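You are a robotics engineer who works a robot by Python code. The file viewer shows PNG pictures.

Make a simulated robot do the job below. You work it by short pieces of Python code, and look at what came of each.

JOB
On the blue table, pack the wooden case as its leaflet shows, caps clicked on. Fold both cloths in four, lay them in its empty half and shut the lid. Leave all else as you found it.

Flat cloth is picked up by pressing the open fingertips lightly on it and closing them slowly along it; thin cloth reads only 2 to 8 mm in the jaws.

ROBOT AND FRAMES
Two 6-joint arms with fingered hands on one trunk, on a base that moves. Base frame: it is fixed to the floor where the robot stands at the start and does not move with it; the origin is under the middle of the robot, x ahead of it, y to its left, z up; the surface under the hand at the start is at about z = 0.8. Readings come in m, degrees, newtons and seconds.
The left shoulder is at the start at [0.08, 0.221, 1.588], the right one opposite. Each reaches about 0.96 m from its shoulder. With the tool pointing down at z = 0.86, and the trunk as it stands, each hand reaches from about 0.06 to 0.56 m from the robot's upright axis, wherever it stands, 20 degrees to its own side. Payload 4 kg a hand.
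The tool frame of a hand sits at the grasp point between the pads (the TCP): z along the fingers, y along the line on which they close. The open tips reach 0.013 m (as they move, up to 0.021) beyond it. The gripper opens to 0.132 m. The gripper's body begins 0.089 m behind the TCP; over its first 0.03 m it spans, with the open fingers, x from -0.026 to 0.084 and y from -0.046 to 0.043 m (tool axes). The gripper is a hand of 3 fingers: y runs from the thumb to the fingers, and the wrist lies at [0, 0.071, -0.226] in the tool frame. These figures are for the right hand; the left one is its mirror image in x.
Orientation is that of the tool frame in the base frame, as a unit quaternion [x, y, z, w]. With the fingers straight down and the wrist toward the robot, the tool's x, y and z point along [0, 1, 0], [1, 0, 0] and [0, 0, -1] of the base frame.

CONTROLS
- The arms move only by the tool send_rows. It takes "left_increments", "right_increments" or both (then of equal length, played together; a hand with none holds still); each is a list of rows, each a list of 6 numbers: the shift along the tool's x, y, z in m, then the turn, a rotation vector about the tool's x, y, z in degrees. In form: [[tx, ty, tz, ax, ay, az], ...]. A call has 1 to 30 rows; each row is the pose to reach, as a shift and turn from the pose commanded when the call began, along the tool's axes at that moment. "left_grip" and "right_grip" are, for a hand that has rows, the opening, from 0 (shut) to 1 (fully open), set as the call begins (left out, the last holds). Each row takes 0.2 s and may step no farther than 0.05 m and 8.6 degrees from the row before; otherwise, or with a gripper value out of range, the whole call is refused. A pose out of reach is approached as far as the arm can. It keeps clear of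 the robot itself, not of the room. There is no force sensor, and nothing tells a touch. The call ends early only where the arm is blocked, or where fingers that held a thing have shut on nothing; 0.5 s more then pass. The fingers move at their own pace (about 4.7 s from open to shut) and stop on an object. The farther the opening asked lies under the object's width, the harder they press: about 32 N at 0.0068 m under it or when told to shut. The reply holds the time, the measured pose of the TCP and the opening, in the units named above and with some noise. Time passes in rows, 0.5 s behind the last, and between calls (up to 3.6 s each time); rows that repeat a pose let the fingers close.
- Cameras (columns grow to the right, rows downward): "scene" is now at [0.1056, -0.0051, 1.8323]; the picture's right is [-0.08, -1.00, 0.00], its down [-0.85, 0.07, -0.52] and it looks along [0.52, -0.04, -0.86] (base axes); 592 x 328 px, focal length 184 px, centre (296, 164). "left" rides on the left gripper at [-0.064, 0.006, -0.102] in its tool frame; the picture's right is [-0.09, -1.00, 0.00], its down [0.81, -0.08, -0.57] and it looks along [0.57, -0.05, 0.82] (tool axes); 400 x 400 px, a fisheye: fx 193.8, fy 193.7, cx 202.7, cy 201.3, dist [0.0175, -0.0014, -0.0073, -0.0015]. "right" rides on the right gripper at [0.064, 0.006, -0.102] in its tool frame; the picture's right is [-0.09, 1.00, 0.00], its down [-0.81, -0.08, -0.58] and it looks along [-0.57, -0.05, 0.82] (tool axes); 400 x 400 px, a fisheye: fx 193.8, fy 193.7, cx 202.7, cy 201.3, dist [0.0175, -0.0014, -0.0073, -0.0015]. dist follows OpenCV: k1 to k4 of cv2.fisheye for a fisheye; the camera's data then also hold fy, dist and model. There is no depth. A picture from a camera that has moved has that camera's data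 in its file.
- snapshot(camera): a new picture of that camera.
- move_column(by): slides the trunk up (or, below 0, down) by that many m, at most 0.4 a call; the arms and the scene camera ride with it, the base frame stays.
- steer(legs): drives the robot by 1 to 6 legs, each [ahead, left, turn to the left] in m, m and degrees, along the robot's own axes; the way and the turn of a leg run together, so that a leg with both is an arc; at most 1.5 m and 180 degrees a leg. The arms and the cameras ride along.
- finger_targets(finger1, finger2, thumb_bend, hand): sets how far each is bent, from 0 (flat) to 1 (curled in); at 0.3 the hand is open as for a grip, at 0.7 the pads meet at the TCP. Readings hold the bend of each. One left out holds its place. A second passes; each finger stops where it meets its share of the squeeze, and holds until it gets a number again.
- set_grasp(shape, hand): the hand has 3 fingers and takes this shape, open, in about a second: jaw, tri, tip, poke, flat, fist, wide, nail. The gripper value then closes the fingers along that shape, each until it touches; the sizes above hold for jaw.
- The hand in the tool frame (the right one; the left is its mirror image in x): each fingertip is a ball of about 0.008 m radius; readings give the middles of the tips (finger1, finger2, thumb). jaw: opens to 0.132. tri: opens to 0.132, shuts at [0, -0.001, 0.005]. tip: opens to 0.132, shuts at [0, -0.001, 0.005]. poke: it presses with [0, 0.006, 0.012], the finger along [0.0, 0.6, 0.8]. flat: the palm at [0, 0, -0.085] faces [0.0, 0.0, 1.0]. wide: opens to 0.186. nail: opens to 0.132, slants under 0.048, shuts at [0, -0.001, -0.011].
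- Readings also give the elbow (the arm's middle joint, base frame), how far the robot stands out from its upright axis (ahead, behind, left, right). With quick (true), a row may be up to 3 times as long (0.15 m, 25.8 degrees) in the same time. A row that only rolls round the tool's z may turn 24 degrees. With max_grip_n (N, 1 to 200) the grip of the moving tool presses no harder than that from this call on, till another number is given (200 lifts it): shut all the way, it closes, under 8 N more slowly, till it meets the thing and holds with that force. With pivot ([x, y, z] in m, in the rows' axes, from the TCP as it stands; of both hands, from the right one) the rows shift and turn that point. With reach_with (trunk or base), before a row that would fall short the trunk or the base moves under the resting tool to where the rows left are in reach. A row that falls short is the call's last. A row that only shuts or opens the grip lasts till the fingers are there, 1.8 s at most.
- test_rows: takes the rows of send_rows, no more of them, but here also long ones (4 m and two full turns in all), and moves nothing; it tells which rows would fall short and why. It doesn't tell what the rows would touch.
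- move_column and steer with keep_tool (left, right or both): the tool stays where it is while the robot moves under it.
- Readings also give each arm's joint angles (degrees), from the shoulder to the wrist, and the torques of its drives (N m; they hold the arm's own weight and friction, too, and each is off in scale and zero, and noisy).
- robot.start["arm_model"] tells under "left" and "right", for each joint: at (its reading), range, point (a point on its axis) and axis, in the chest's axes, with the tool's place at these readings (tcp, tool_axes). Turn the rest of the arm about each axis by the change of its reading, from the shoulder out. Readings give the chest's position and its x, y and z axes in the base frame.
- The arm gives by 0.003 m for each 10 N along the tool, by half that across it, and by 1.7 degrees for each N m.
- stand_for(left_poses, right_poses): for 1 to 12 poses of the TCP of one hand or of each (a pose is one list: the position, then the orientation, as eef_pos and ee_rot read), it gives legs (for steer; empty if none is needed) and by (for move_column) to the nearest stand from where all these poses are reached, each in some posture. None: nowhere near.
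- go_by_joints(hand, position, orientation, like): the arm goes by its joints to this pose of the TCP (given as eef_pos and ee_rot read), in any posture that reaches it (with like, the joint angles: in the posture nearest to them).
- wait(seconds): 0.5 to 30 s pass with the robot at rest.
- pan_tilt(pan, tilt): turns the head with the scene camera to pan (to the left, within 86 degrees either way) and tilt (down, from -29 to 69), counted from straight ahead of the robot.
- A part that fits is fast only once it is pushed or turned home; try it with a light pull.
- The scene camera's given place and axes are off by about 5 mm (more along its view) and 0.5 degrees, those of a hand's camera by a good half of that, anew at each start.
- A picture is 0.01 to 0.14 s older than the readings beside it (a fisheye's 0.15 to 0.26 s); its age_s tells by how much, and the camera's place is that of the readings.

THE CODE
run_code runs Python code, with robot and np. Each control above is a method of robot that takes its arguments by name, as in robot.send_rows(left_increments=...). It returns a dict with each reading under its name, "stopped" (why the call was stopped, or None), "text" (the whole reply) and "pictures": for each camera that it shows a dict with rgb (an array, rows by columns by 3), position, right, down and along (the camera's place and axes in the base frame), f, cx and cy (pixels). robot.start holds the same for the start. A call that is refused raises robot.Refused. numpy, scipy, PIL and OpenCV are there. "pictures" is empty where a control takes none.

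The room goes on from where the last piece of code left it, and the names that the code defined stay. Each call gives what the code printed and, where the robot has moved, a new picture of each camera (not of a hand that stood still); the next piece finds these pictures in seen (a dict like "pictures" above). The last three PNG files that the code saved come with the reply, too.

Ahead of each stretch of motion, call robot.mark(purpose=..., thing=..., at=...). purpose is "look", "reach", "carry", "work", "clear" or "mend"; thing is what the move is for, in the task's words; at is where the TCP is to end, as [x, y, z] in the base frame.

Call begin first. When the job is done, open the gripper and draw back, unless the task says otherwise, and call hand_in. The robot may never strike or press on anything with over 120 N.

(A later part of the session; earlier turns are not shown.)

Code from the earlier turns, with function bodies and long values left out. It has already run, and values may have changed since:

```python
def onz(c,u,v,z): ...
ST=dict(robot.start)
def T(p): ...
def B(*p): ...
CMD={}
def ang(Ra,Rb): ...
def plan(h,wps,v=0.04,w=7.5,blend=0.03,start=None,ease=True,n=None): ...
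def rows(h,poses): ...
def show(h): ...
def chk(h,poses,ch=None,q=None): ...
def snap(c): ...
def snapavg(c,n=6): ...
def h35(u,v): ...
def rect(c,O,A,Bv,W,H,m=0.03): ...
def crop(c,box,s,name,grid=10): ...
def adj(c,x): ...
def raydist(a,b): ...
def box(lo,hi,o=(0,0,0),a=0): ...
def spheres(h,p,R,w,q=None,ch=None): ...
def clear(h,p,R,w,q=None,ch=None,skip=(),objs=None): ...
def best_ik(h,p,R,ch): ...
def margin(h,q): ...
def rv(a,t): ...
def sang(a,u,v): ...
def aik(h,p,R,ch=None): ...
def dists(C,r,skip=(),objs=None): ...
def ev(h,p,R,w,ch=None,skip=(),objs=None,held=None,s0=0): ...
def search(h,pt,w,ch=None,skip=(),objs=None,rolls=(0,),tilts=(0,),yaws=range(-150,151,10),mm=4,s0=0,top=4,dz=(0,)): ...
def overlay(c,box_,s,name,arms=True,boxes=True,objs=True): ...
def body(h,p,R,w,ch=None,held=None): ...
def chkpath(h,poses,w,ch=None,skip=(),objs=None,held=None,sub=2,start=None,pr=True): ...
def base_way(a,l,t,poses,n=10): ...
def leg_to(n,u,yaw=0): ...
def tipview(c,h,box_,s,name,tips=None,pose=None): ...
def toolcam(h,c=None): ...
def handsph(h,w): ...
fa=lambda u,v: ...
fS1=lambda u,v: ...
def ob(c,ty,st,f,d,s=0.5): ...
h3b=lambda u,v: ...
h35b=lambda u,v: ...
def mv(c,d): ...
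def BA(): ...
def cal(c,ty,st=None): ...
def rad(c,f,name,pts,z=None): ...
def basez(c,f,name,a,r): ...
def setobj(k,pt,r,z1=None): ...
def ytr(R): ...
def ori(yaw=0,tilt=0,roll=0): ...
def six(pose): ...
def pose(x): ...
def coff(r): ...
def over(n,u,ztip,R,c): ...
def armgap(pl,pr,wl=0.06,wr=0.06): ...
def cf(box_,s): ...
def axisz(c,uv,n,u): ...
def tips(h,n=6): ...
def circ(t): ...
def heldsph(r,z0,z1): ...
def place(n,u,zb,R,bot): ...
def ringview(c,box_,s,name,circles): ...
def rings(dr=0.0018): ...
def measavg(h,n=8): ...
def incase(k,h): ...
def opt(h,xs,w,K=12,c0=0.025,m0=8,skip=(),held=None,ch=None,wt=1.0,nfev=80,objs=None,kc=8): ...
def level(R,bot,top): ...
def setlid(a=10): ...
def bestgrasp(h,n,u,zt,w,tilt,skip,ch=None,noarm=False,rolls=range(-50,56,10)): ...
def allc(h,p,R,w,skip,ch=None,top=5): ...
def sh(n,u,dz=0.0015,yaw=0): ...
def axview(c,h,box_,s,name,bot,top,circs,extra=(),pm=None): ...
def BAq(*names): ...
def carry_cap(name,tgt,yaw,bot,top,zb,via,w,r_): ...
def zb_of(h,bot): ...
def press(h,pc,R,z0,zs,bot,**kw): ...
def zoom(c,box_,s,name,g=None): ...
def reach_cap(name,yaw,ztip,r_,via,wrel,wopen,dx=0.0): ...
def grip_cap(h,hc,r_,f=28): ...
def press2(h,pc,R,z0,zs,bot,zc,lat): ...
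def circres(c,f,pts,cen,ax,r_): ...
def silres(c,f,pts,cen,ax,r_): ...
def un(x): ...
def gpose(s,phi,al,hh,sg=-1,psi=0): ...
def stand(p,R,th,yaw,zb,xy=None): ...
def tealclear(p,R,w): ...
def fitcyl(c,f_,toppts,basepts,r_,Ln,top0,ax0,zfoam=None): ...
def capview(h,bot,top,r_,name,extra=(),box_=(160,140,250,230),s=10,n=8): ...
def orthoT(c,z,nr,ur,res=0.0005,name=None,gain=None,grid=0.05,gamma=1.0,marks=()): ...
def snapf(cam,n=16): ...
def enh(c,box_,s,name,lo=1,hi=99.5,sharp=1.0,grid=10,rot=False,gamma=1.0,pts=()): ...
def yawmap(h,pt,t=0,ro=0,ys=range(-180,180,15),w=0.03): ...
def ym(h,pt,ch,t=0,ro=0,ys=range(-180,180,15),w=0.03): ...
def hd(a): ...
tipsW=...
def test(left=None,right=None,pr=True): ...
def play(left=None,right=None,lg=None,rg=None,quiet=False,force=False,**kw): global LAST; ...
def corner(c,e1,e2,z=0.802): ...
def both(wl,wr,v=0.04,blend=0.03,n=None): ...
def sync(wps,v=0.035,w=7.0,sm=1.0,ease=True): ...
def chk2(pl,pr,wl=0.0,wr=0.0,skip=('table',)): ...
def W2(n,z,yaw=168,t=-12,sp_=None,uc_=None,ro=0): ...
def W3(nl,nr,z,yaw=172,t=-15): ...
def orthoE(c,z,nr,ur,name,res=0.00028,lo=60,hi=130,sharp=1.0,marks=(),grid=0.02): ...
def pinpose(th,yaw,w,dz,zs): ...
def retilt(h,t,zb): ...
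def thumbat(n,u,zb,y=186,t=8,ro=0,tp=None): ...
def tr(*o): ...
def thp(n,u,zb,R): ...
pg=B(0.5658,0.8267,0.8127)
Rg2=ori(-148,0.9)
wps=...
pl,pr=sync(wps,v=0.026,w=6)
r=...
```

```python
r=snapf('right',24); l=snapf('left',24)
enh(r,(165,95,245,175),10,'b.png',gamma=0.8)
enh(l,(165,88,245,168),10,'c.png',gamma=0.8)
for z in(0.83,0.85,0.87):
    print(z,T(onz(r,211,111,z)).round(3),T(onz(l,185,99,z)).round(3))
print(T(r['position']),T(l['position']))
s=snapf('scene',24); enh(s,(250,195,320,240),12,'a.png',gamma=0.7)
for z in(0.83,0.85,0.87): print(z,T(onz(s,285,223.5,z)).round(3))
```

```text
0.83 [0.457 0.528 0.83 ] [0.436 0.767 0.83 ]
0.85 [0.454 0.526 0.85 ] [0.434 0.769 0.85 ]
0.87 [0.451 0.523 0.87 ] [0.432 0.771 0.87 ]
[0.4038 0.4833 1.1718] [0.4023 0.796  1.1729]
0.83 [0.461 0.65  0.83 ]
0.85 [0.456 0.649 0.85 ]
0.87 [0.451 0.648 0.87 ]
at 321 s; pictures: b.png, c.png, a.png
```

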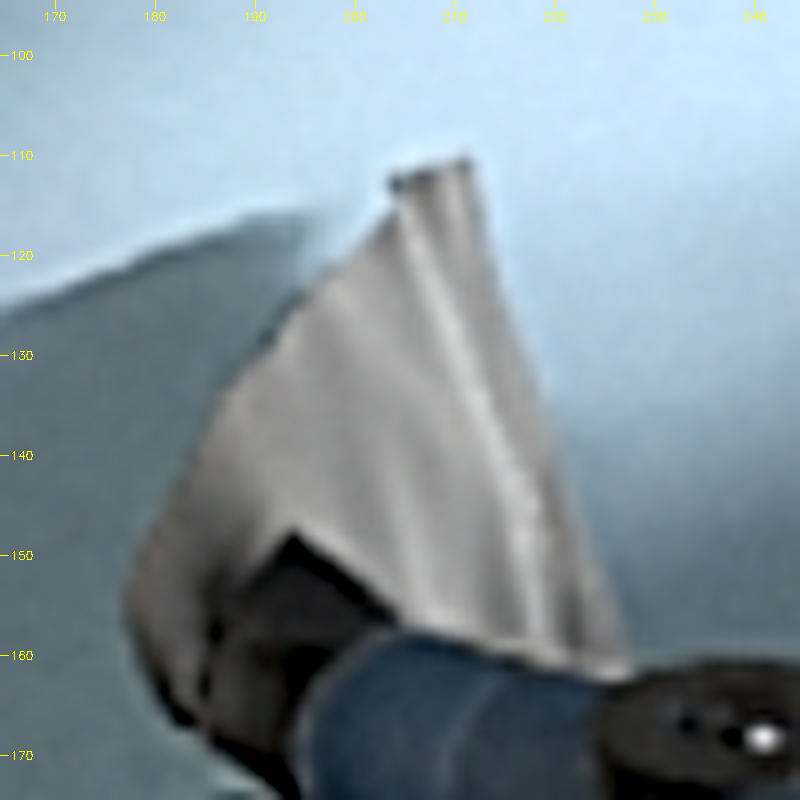

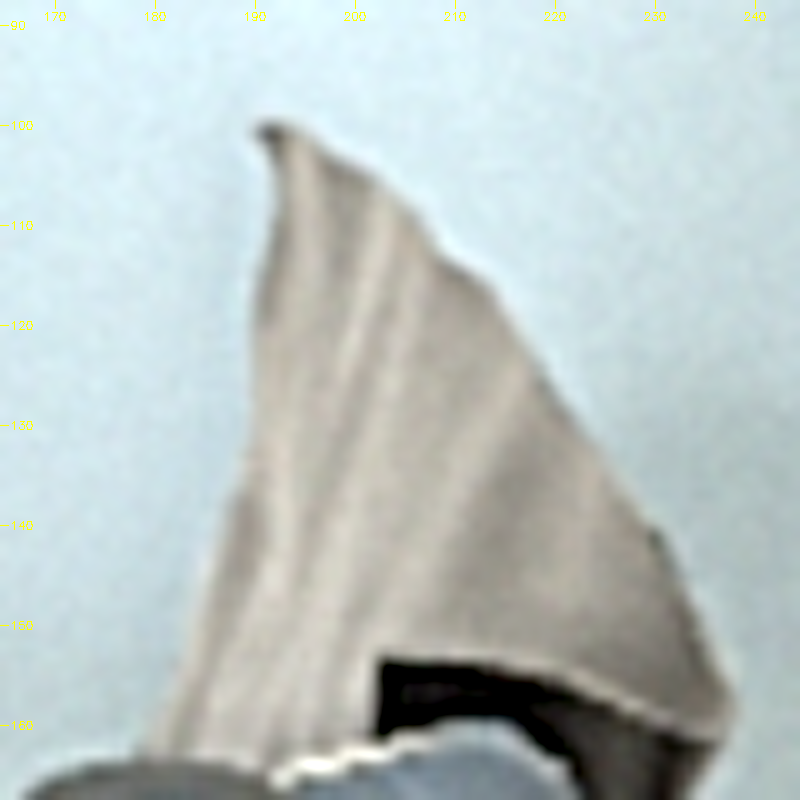

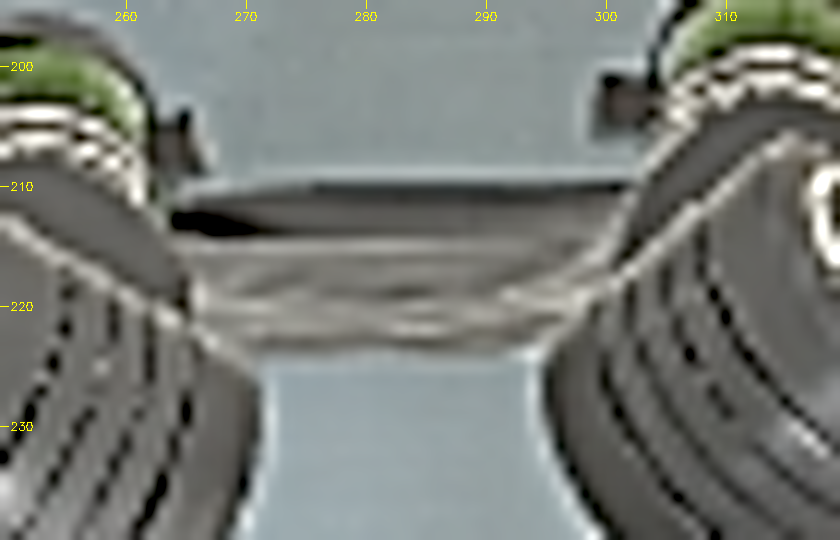

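```python
sp=0.202; uc=0.64
wps=[W2(0.385,1.035,172,2),W2(0.425,1.005,172,0),W2(0.568,0.905,172,-15)]
pl,pr=sync(wps,v=0.02,w=5)
ok=chk2(pl,pr); print(len(pl),ok)
print(np.array([six(x) for x in pr]).round(3))
```

```text
left 17 rows: m3/224 m3/233 m4/245 m4/254 m6/251 m8/237 m11/223 m14/209 m17/195 m20/181 m23/167 m26/154 m29/140 m32/126 m36/113 m39/102 m41/98
right 17 rows: m6/189 m6/191 m6/195 m6/199 m8/193 m10/181 m13/169 m16/159 m19/149 m21/140 m24/132 m27/126 m31/118 m34/106 m37/95 m40/87 m42/84
gap 0.052 dist [196, 197, 199, 201, 201, 201, 201, 201, 201, 201, 202, 201, 201, 201, 201, 201, 201]
17 True
[[  0.432   0.542   1.069 168.606  -7.334   0.   ]
 [  0.417   0.541   1.058 169.708  -4.304   0.   ]
 [  0.402   0.54    1.047 170.796  -1.32    0.   ]
 [  0.393   0.539   1.036 171.672   0.936   0.   ]
 [  0.399   0.539   1.025 171.976   1.228   0.   ]
 [  0.414   0.539   1.013 172.      0.526   0.   ]
 [  0.429   0.539   1.002 172.     -0.537   0.   ]
 [  0.444   0.539   0.992 172.     -2.026   0.   ]
 [  0.46    0.539   0.981 172.     -3.633   0.   ]
 [  0.475   0.539   0.97  172.     -5.246   0.   ]
 [  0.49    0.539   0.959 172.     -6.858   0.   ]
 [  0.506   0.539   0.949 172.     -8.47    0.   ]
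 [  0.521   0.539   0.938 172.    -10.082   0.   ]
 [  0.536   0.539   0.927 172.    -11.695   0.   ]
 [  0.552   0.539   0.916 172.    -13.307   0.   ]
 [  0.563   0.539   0.908 172.    -14.516   0.   ]
 [  0.568   0.539   0.905 172.    -15.      0.   ]]
at 321 s; pictures: scene
```

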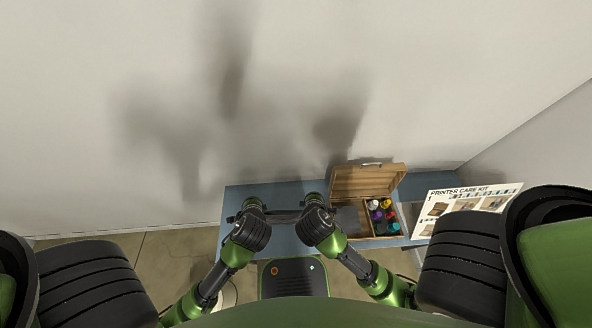

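```python
wps=[W2(0.383,1.04,172,2),W2(0.427,1.01,172,0),W2(0.570,0.908,172,-15)]
pl,pr=sync(wps,v=0.019,w=5)
if chk2(pl,pr):
    robot.mark(purpose='work',thing='dark cloth (first fold)',at=[float(x) for x in pr[-1][0]])
    play(pl,pr)
    print(ST['left_fingertips'],ST['right_fingertips'])
    s=snapf('scene'); r=snapf('right'); l=snapf('left')
    orthoT(s,0.802,(0.33,0.68),(0.44,0.84),res=0.0005,name='a.png',gamma=0.7)
    orthoT(r,0.802,(0.33,0.68),(0.44,0.84),res=0.0005,name='b.png',gamma=0.7)
    orthoT(l,0.802,(0.33,0.68),(0.44,0.84),res=0.0005,name='c.png',gamma=0.7)
```

```text
left 18 rows: m3/224 m3/233 m3/245 m4/255 m5/254 m7/241 m9/227 m12/214 m15/200 m17/187 m20/174 m23/161 m26/148 m29/136 m32/123 m36/110 m39/100 m40/96
right 18 rows: m5/189 m5/192 m5/196 m6/201 m7/197 m9/185 m11/174 m14/163 m16/153 m19/145 m22/137 m25/130 m28/124 m31/115 m34/104 m37/93 m40/86 m42/83
gap 0.052 dist [196, 197, 199, 201, 201, 201, 202, 202, 202, 202, 202, 202, 202, 202, 202, 202, 202, 201]
left T [0.5698 0.7404 0.9083] err [-0.0002 -0.0006  0.0003] ang 0.4 w 0.0 q [-28.1, -17.6, 0.0, 106.4, -40.6, -47.6, -127.3]
right T [0.5694 0.5378 0.9052] err [-0.0006 -0.0012 -0.0028] ang 0.5 w 0.0 q [-32.4, -15.6, 0.0, 104.5, -42.8, -50.6, -123.3]
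[[-0.0113, -0.0008, 0.0045], [0.0118, -0.0002, 0.0051], [-0.0004, -0.0107, 0.0033]] [[0.0113, 0.005, 0.0056], [-0.0115, 0.0017, 0.0053], [-0.0001, -0.0069, 0.0042]]
at 325 s; pictures: scene, right, left, a.png, b.png, c.png
```

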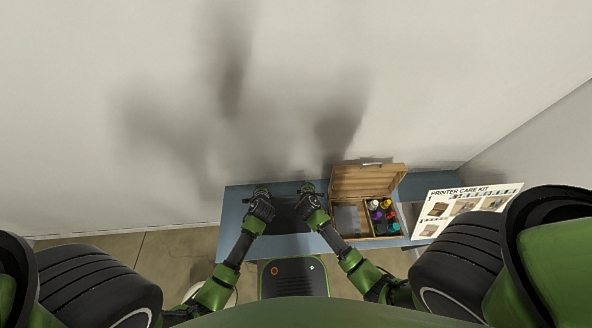

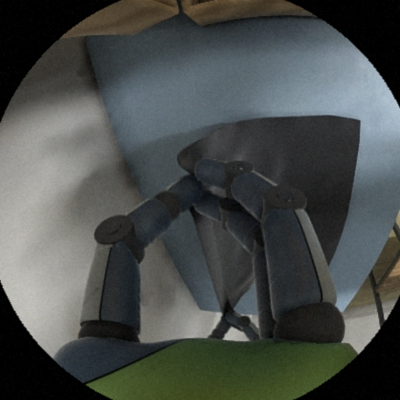

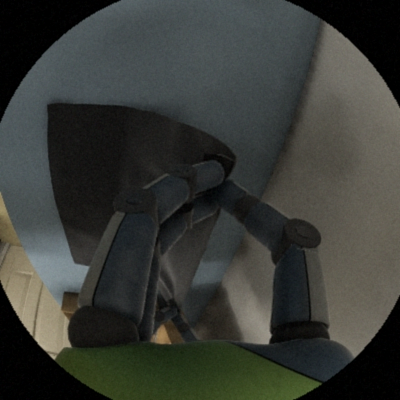

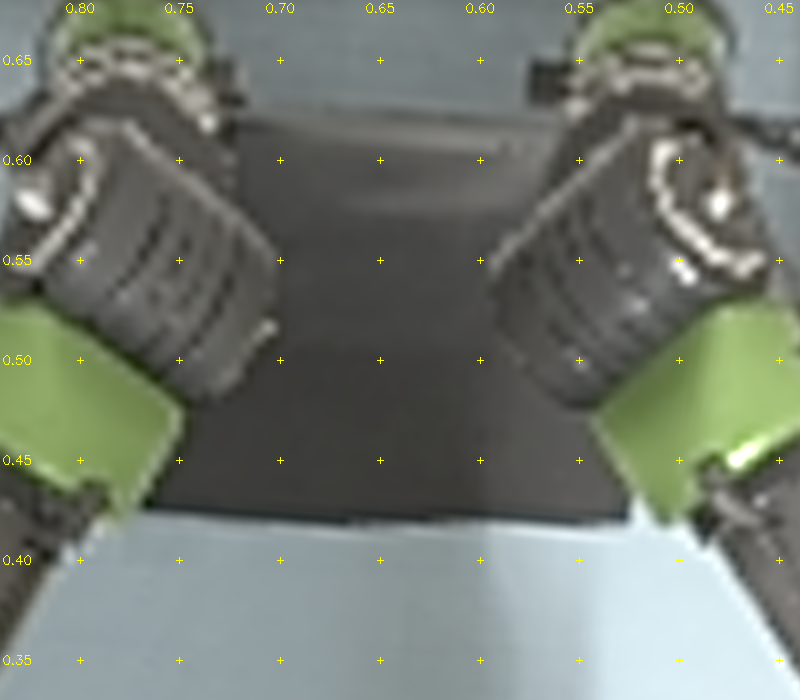

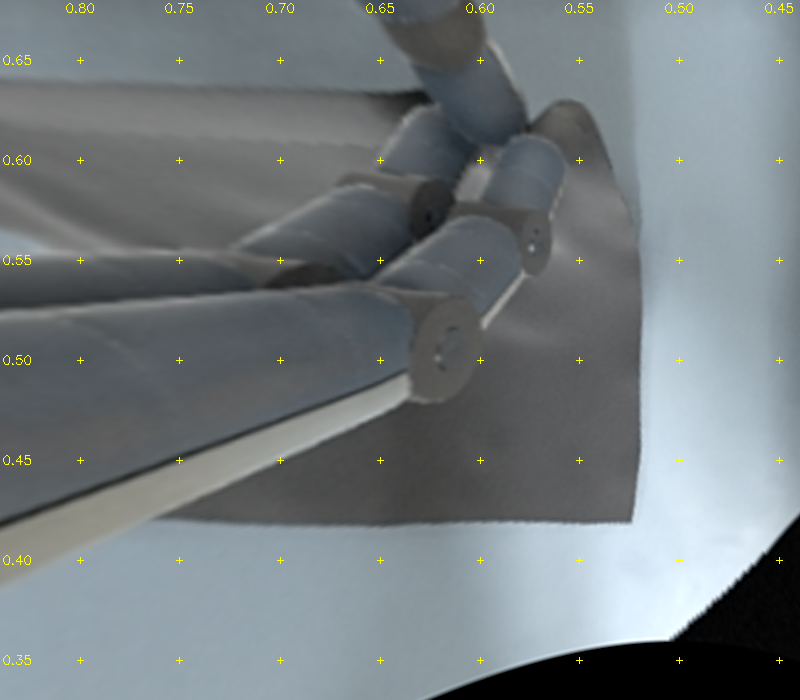

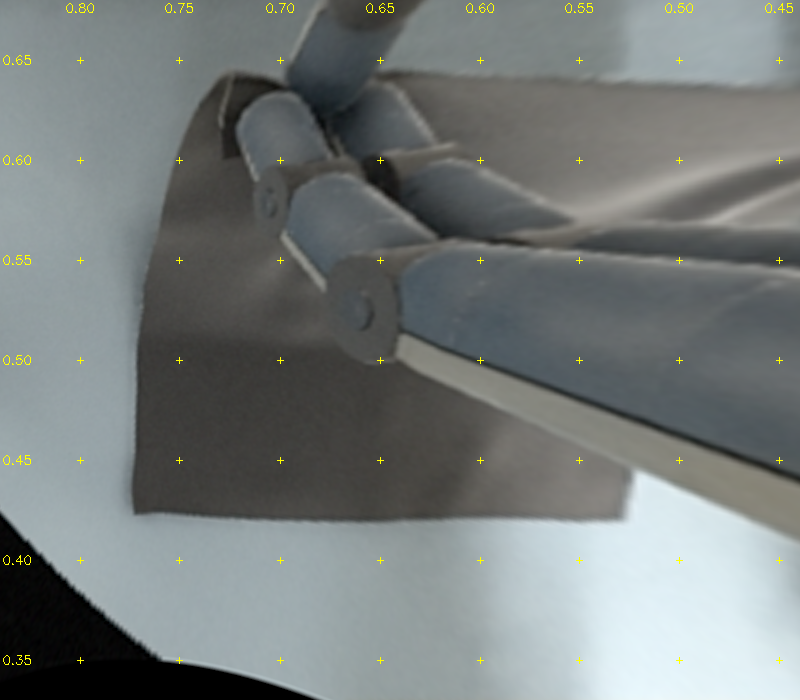

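```python
r=snapf('right',24); l=snapf('left',24); s=snapf('scene',24)
enh(r,(160,130,280,330),4.5,'b.png',gamma=0.7,hi=98)
enh(l,(130,130,250,330),4.5,'c.png',gamma=0.7,hi=98)
enh(s,(255,180,320,240),12,'a.png',gamma=0.6)
```

```text
at 325 s; pictures: b.png, c.png, a.png
```

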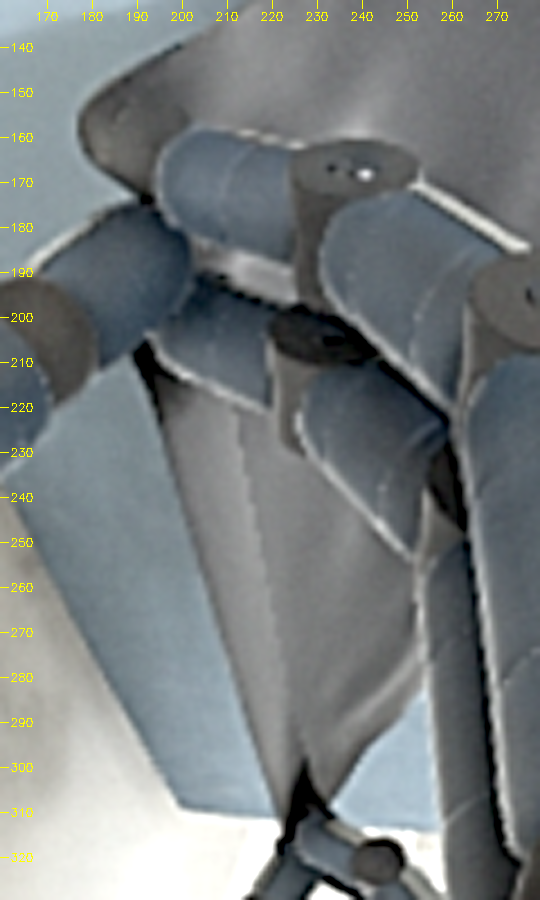

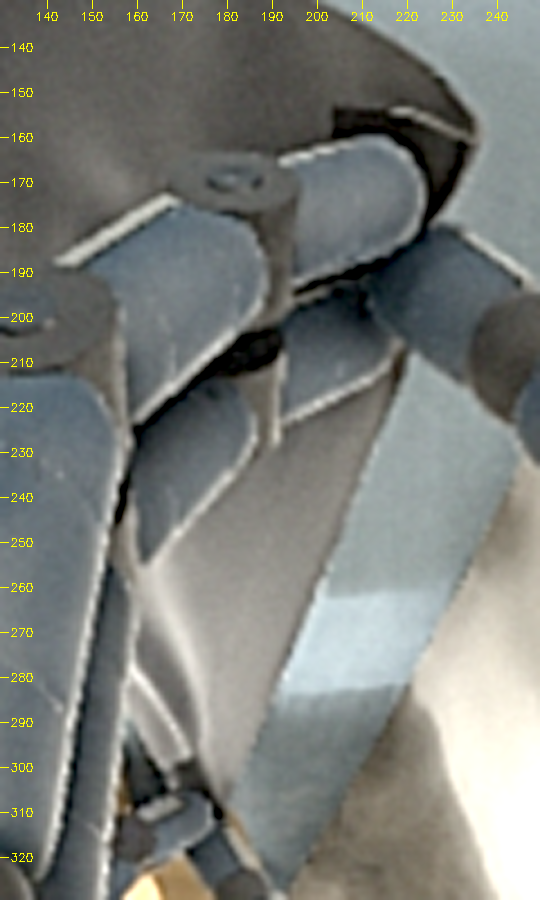

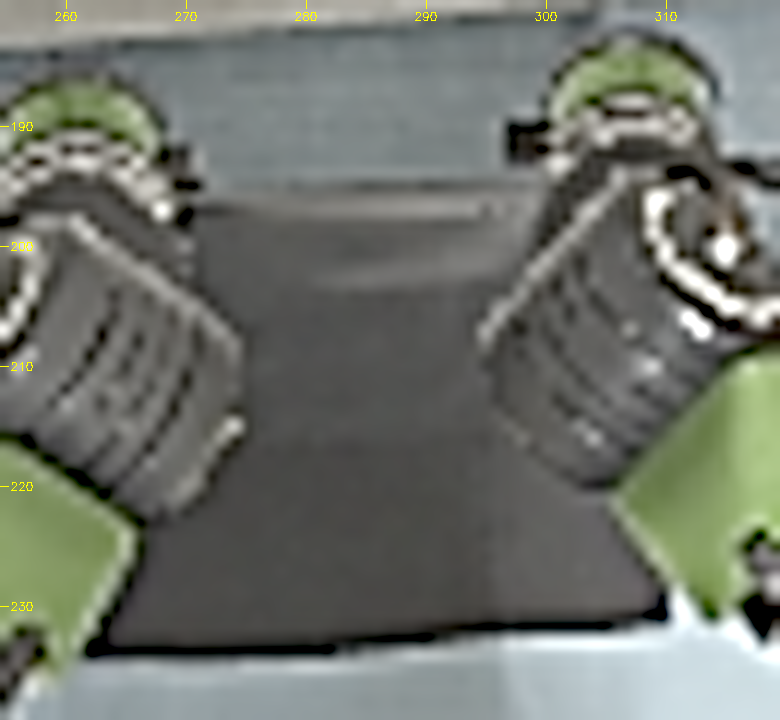

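```python
uc=0.647; sp=0.202
for tl in(10,6,3):
    wps=[W3(0.566,0.563,0.890,172,-12),W3(0.520,0.517,0.877,172,-3),W3(0.460,0.457,0.847,173,tl)]
    pl,pr=sync(wps,v=0.014,w=4)
    ok=chk2(pl,pr); print(tl,len(pl),ok)
    if ok: break
print(np.array([six(x) for x in pr]).round(3))
```

```text
left 12 rows: m41/96 m41/98 m40/103 m38/111 m37/121 m36/131 m34/140 m33/149 m32/159 m31/168 m30/176 m30/181
right 12 rows: m43/84 m44/86 m45/89 m44/93 m44/98 m43/103 m42/108 m41/112 m40/116 m39/118 m38/114 m38/113
gap 0.066 dist [202, 202, 202, 202, 202, 202, 202, 202, 202, 202, 202, 202]
10 12 True
[[  0.567   0.541   0.902 172.    -13.966   0.   ]
 [  0.561   0.545   0.892 172.    -11.982   0.   ]
 [  0.551   0.546   0.887 172.     -9.722   0.   ]
 [  0.539   0.546   0.883 172.     -7.328   0.   ]
 [  0.527   0.546   0.88  172.007  -4.92    0.   ]
 [  0.515   0.546   0.875 172.071  -2.491   0.   ]
 [  0.503   0.546   0.87  172.23   -0.027   0.   ]
 [  0.492   0.546   0.864 172.419   2.448   0.   ]
 [  0.48    0.546   0.859 172.61    4.924   0.   ]
 [  0.469   0.546   0.853 172.8     7.4     0.   ]
 [  0.46    0.546   0.849 172.943   9.257   0.   ]
 [  0.457   0.546   0.847 173.     10.      0.   ]]
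at 325 s; pictures: scene
```

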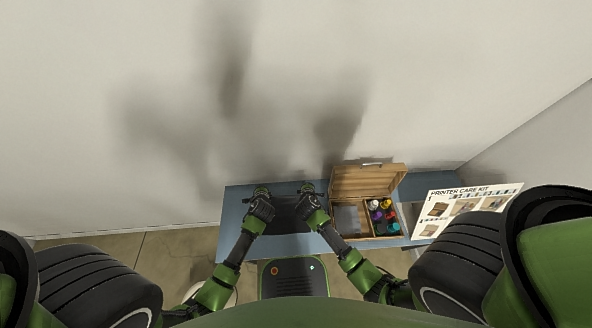

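```python
wps=[W3(0.566,0.563,0.890,172,-11),W3(0.521,0.518,0.877,172,1),W3(0.462,0.459,0.847,173,18)]
pl,pr=sync(wps,v=0.014,w=4)
if chk2(pl,pr):
    robot.mark(purpose='work',thing='dark cloth (first fold)',at=[float(x) for x in pr[-1][0]])
    play(pl,pr)
    s=snapf('scene'); r=snapf('right'); l=snapf('left')
    orthoT(s,0.802,(0.35,0.62),(0.46,0.84),res=0.0005,name='a.png',gamma=0.7)
    enh(r,(90,60,330,330),3.4,'b.png',gamma=0.7,hi=98)
    enh(l,(80,60,320,330),3.4,'c.png',gamma=0.7,hi=98)
```

```text
left 12 rows: m41/96 m40/97 m37/101 m35/109 m33/117 m31/126 m29/135 m27/143 m25/152 m24/159 m23/163 m23/166
right 12 rows: m43/83 m44/85 m45/87 m42/90 m40/93 m38/97 m37/100 m35/102 m33/105 m32/108 m31/110 m31/109
gap 0.066 dist [202, 202, 202, 202, 202, 202, 202, 202, 202, 202, 202, 202]
left T [0.4625 0.7477 0.8474] err [ 0.0005 -0.0003  0.0004] ang 0.3 w 0.0 q [-21.6, -16.0, 0.0, 101.1, -11.5, -65.7, -148.3]
right T [0.4591 0.545  0.8454] err [ 0.0001 -0.001  -0.0016] ang 0.2 w 0.0 q [-28.9, -13.7, 0.0, 98.9, -13.6, -67.4, -140.7]
at 328 s; pictures: scene, right, left, a.png, b.png, c.png
```

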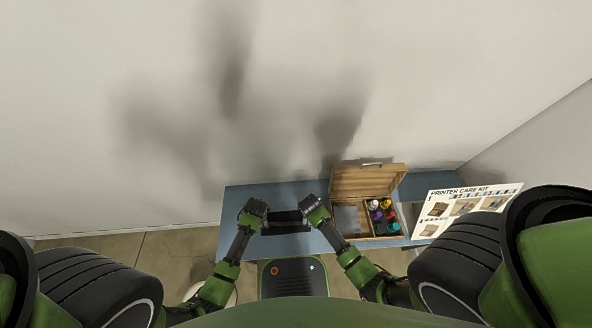

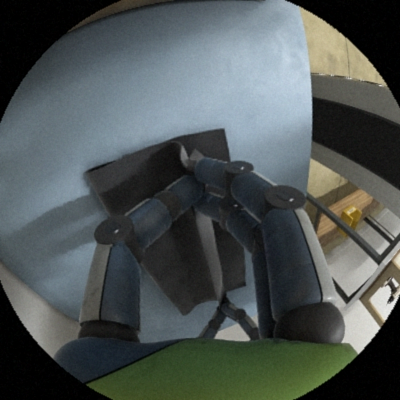

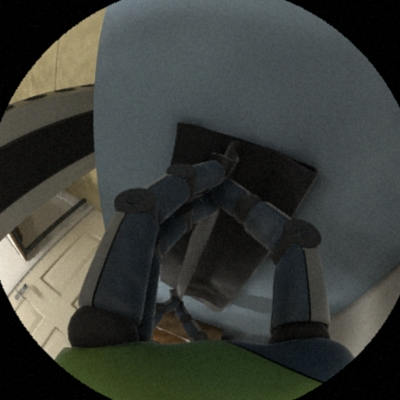

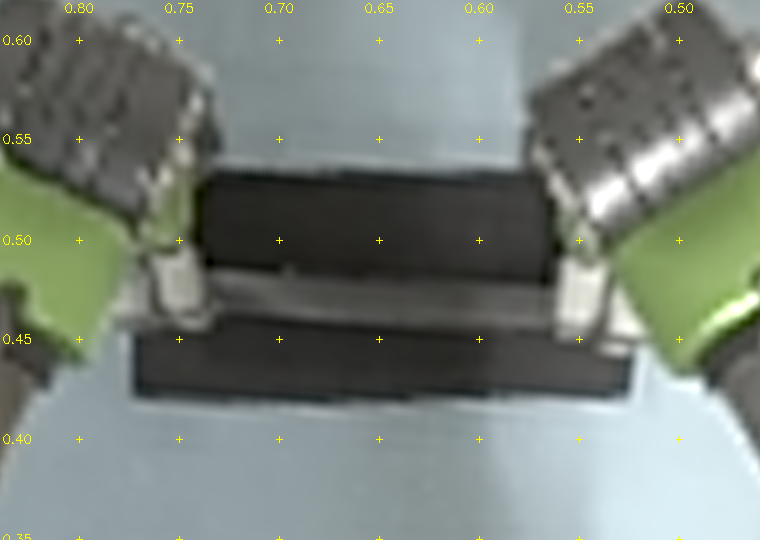

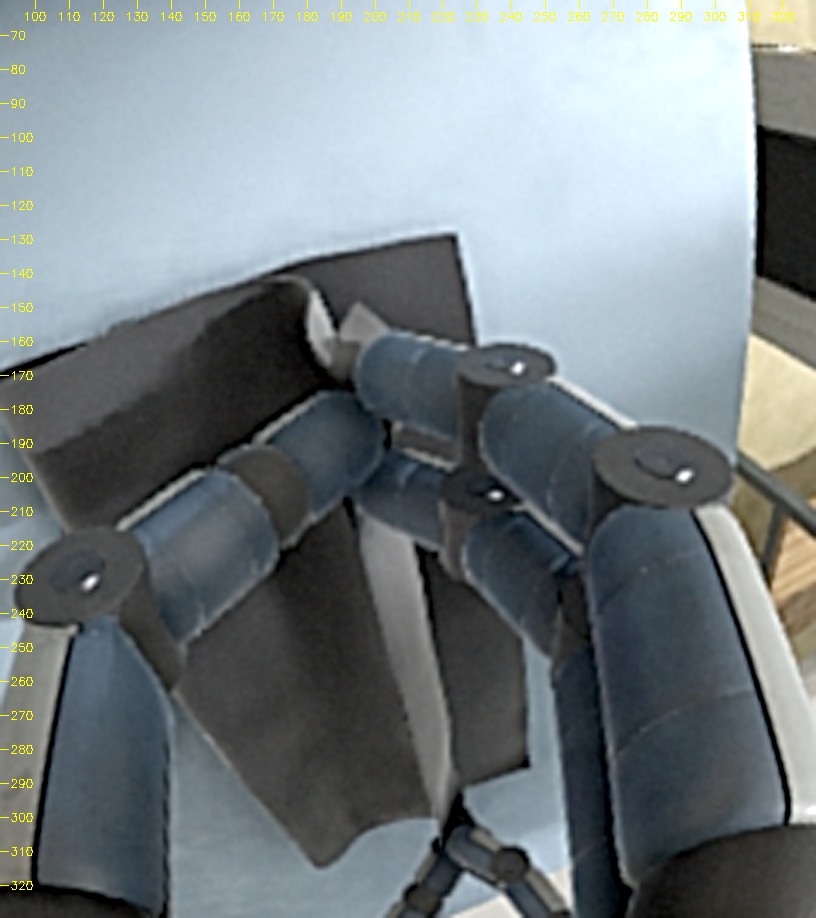

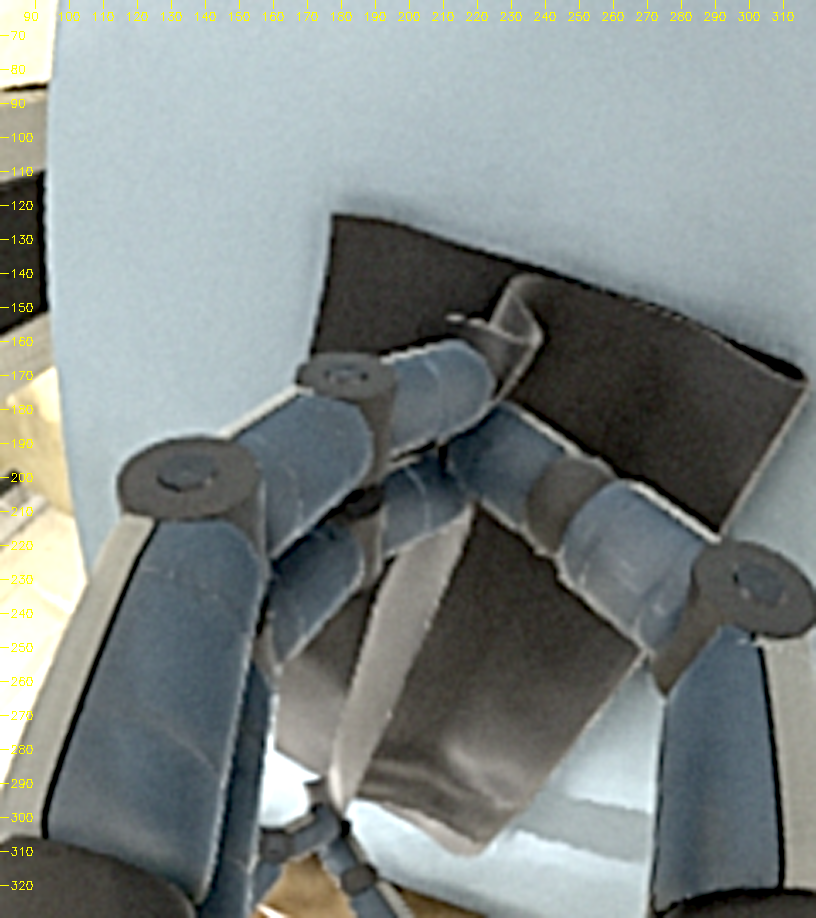

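```python
r=snapf('right',24); l=snapf('left',24)
orthoT(r,0.803,(0.40,0.57),(0.49,0.63),res=0.0002,name='b.png',gamma=0.7,grid=0.01)
orthoT(l,0.803,(0.40,0.57),(0.67,0.81),res=0.0002,name='c.png',gamma=0.7,grid=0.01)
print(T(r['position']),T(l['position']))
print([T(q).round(4) for q in tipsW('right')],[T(q).round(4) for q in tipsW('left')])
print(T(tr((l,317,171),(r,185,315))) if 0 else tr((l,317,171),(r,185,315)))
```

```text
[0.4746 0.4785 0.9437] [0.4767 0.8147 0.9453]
[array([0.451 , 0.5334, 0.8418]), array([0.4573, 0.5568, 0.8409]), array([0.4637, 0.5449, 0.8389])] [array([0.4617, 0.7599, 0.843 ]), array([0.4625, 0.7358, 0.8425]), array([0.4727, 0.7478, 0.8406])]
(array([0.529, 0.777, 0.816]), [0.0, 0.0])
at 328 s; pictures: b.png, c.png
```

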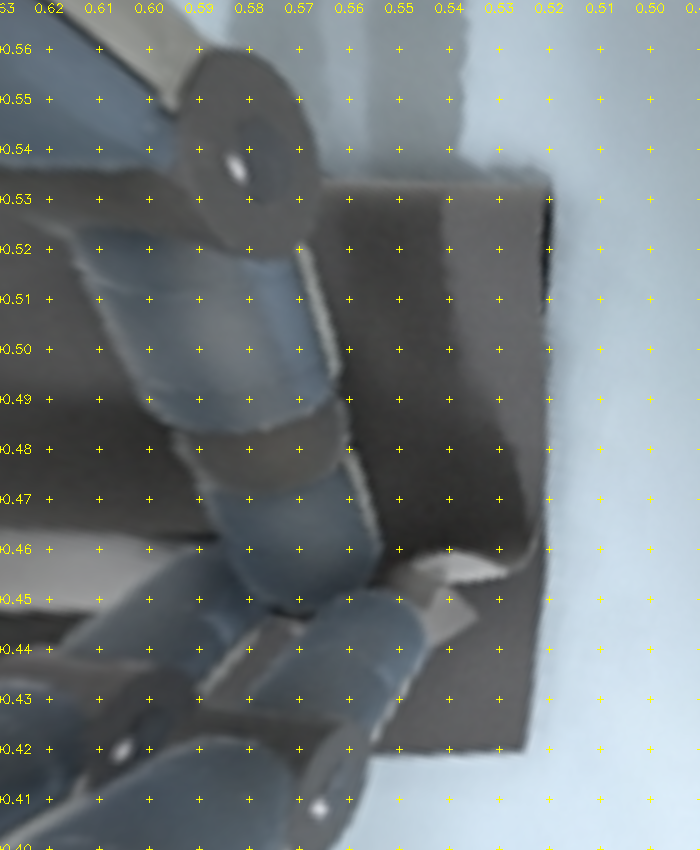

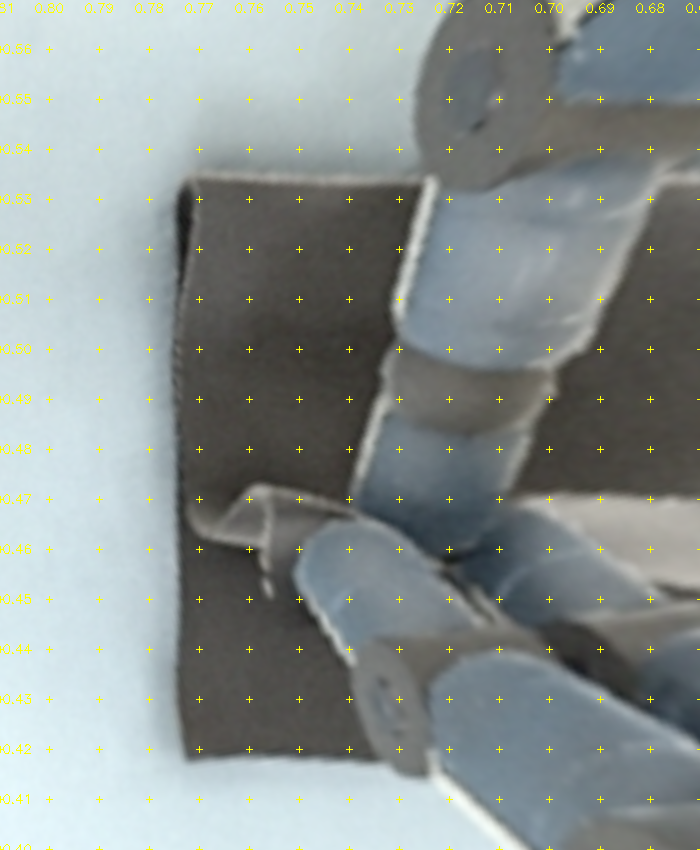

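```python
wps=[W3(0.447,0.448,0.838,173,18),W3(0.448,0.449,0.826,173,16)]
pl,pr=sync(wps,v=0.009,w=4)
if chk2(pl,pr):
    robot.mark(purpose='work',thing='dark cloth (first fold)',at=[float(x) for x in pr[-1][0]])
    play(pl,pr)
    r=snapf('right'); l=snapf('left')
    enh(r,(90,60,330,330),3.4,'b.png',gamma=0.7,hi=98)
    enh(l,(80,60,320,330),3.4,'c.png',gamma=0.7,hi=98)
    s=snapf('scene'); orthoT(s,0.802,(0.35,0.62),(0.46,0.84),res=0.0005,name='a.png',gamma=0.7)
```

```text
left 5 rows: m23/168 m23/174 m24/179 m25/183 m26/184
right 5 rows: m31/107 m31/104 m32/99 m33/95 m34/93
gap 0.092 dist [202, 202, 202, 202, 202]
left T [0.4487 0.7475 0.8266] err [ 0.0007 -0.0005  0.0006] ang 0.2 w 0.0 q [-23.7, -18.0, 0.0, 99.1, -14.0, -60.7, -144.5]
right T [0.449  0.5452 0.8248] err [ 0.     -0.0008 -0.0012] ang 0.6 w 0.0 q [-30.7, -15.1, 0.0, 96.4, -15.8, -63.0, -137.3]
at 329 s; pictures: scene, right, left, b.png, c.png, a.png
```

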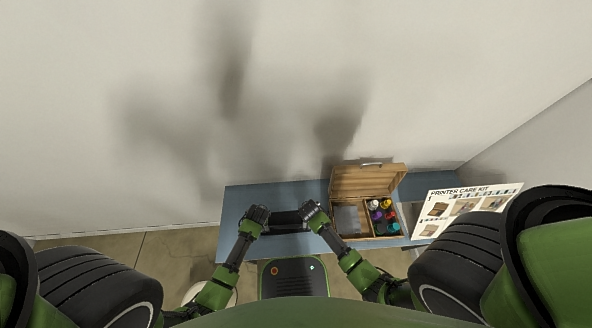

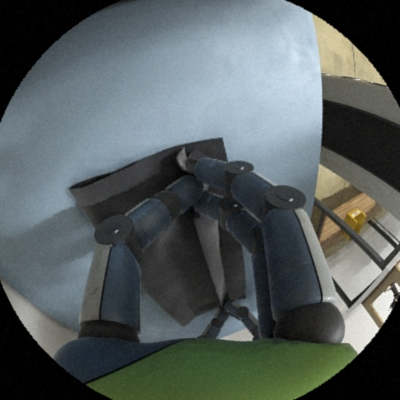

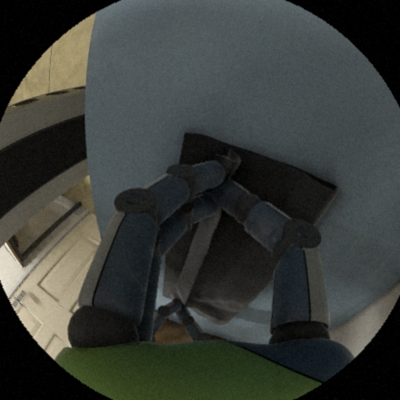

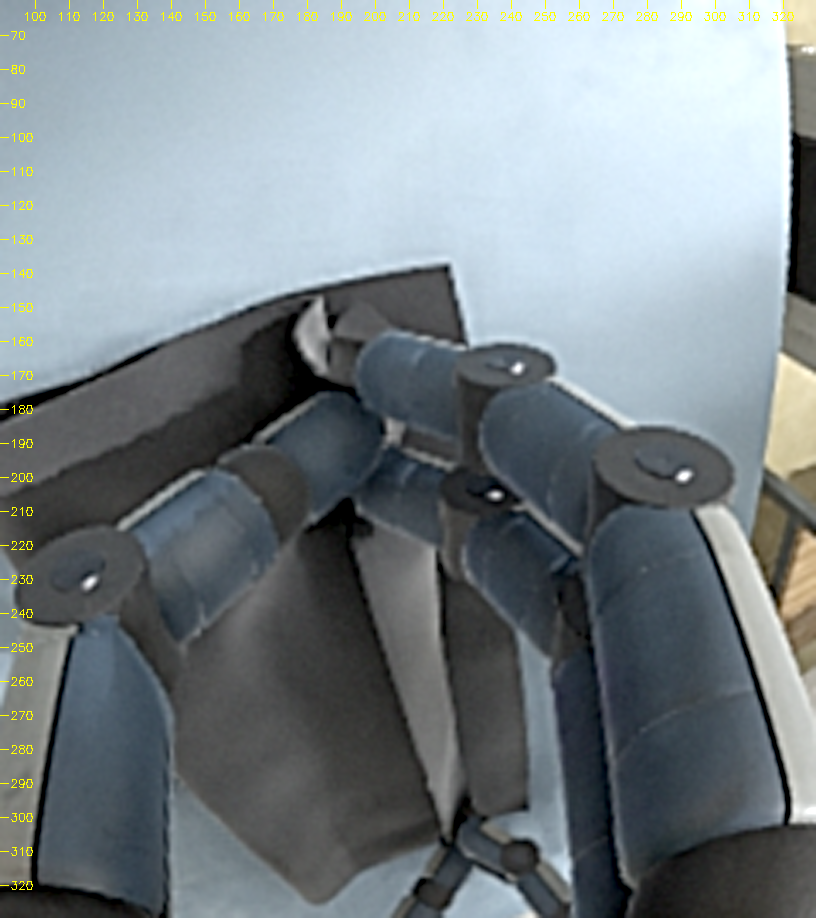

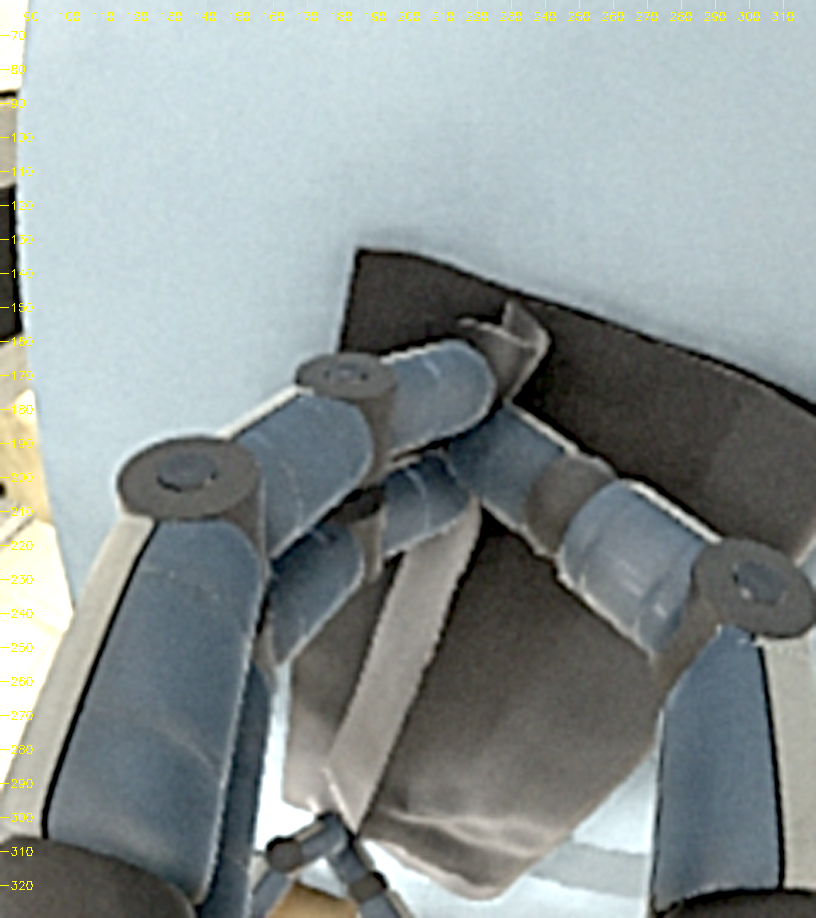

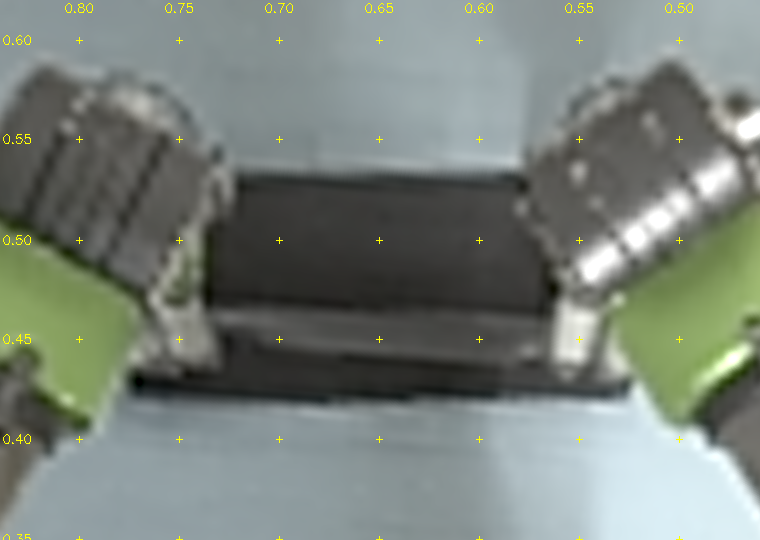

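```python
a,b=CMD['left'],CMD['right']
robot.mark(purpose='clear',thing='dark cloth',at=[float(x) for x in B(0.45,0.546,0.875)])
play([a]*4,[b]*4,lg=0.17,rg=0.17)
wps=[W3(0.446,0.447,0.845,173,14),W3(0.450,0.451,0.880,170,6)]
pl,pr=sync(wps,v=0.018,w=5)
play(pl,pr)
r=snapf('right'); l=snapf('left')
orthoT(r,0.803,(0.36,0.57),(0.48,0.80),res=0.0004,name='b.png',gamma=0.7,grid=0.02)
orthoT(l,0.803,(0.36,0.57),(0.48,0.80),res=0.0004,name='c.png',gamma=0.7,grid=0.02)
s=snapf('scene'); orthoT(s,0.802,(0.35,0.62),(0.46,0.84),res=0.0005,name='a.png',gamma=0.7)
```

```text
left T [0.4486 0.7477 0.8265] err [ 0.0006 -0.0003  0.0005] ang 0.1 w 0.0228 q [-23.7, -18.0, 0.0, 99.1, -14.0, -60.7, -144.5]
right T [0.4489 0.545  0.8245] err [-0.0001 -0.001  -0.0015] ang 0.4 w 0.0228 q [-30.7, -15.1, 0.0, 96.4, -15.8, -63.0, -137.3]
left T [0.4499 0.748  0.8807] err [-0.0001  0.      0.0007] ang 0.4 w 0.0228 q [-29.0, -24.4, 0.0, 112.0, -23.3, -61.9, -134.6]
right T [0.4509 0.5449 0.8784] err [-0.0001 -0.0011 -0.0016] ang 0.4 w 0.0228 q [-36.9, -20.8, 0.0, 109.2, -26.3, -66.0, -126.9]
at 332 s; pictures: scene, right, left, b.png, c.png, a.png
```

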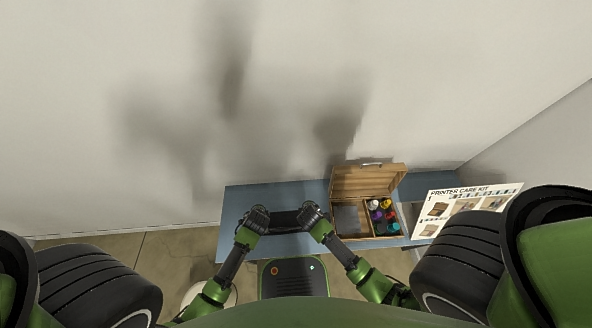

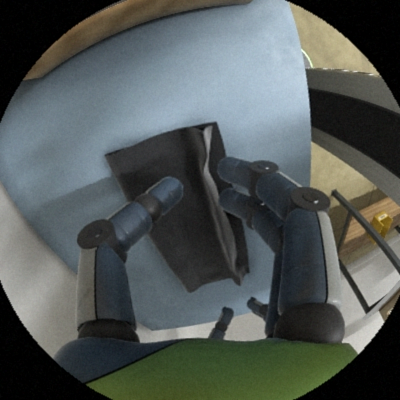

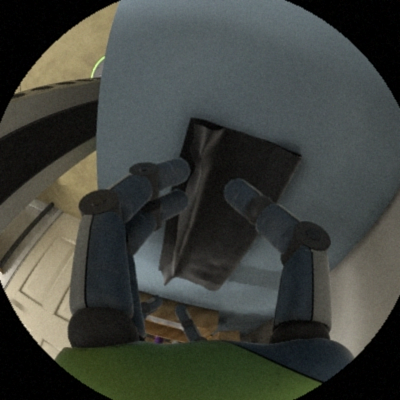

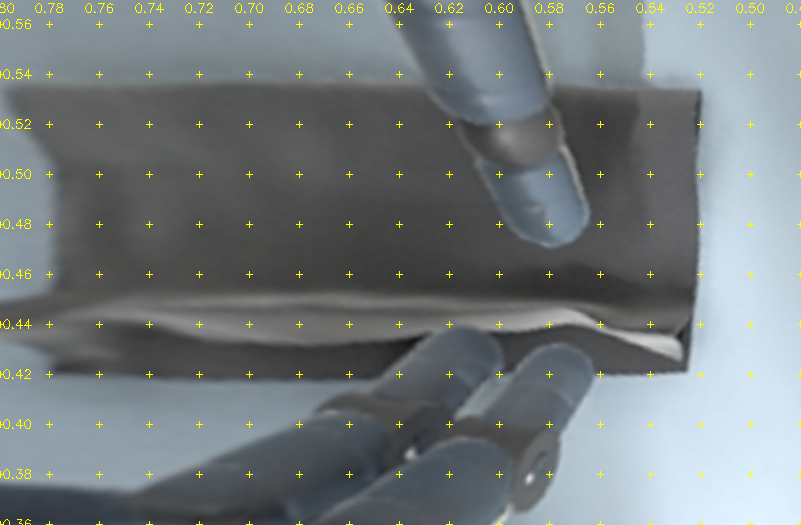

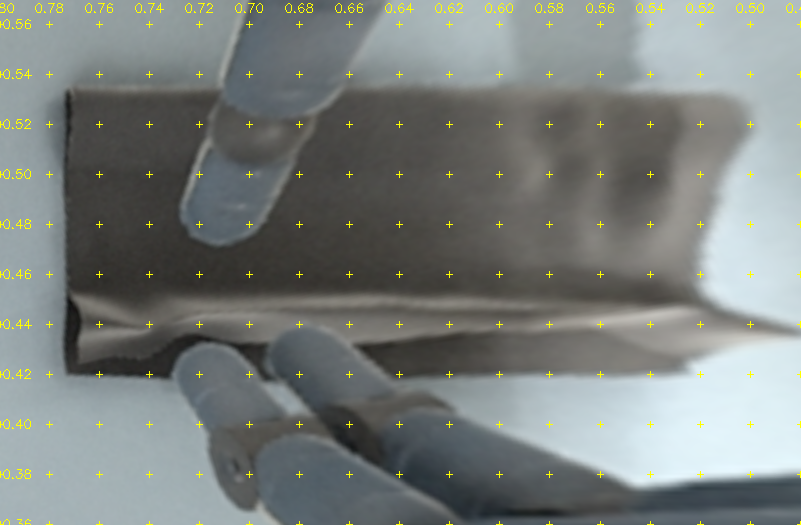

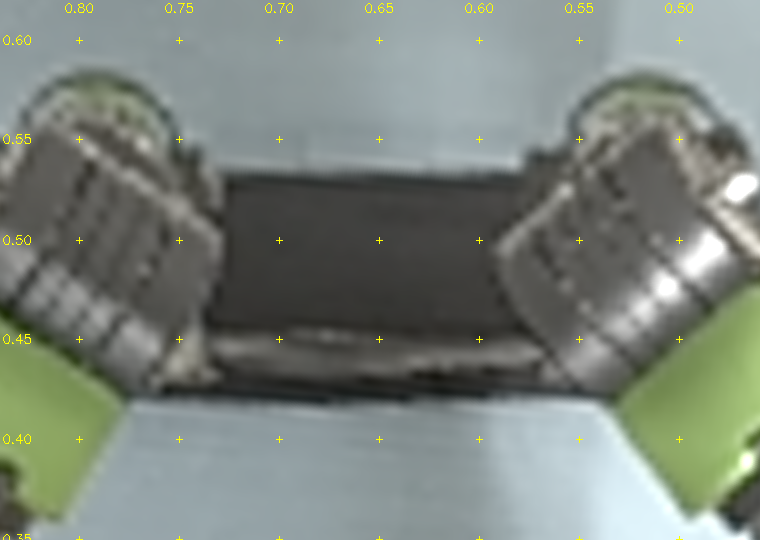

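```python
r=snapf('right',24); l=snapf('left',24)
enh(r,(175,112,255,292),5.5,'b.png',gamma=0.7,hi=90)
enh(l,(150,110,235,295),5.5,'c.png',gamma=0.7,hi=90)
enh(r,(185,115,230,175),14,'a.png',gamma=0.7,hi=80)
```

```text
at 332 s; pictures: b.png, c.png, a.png
```

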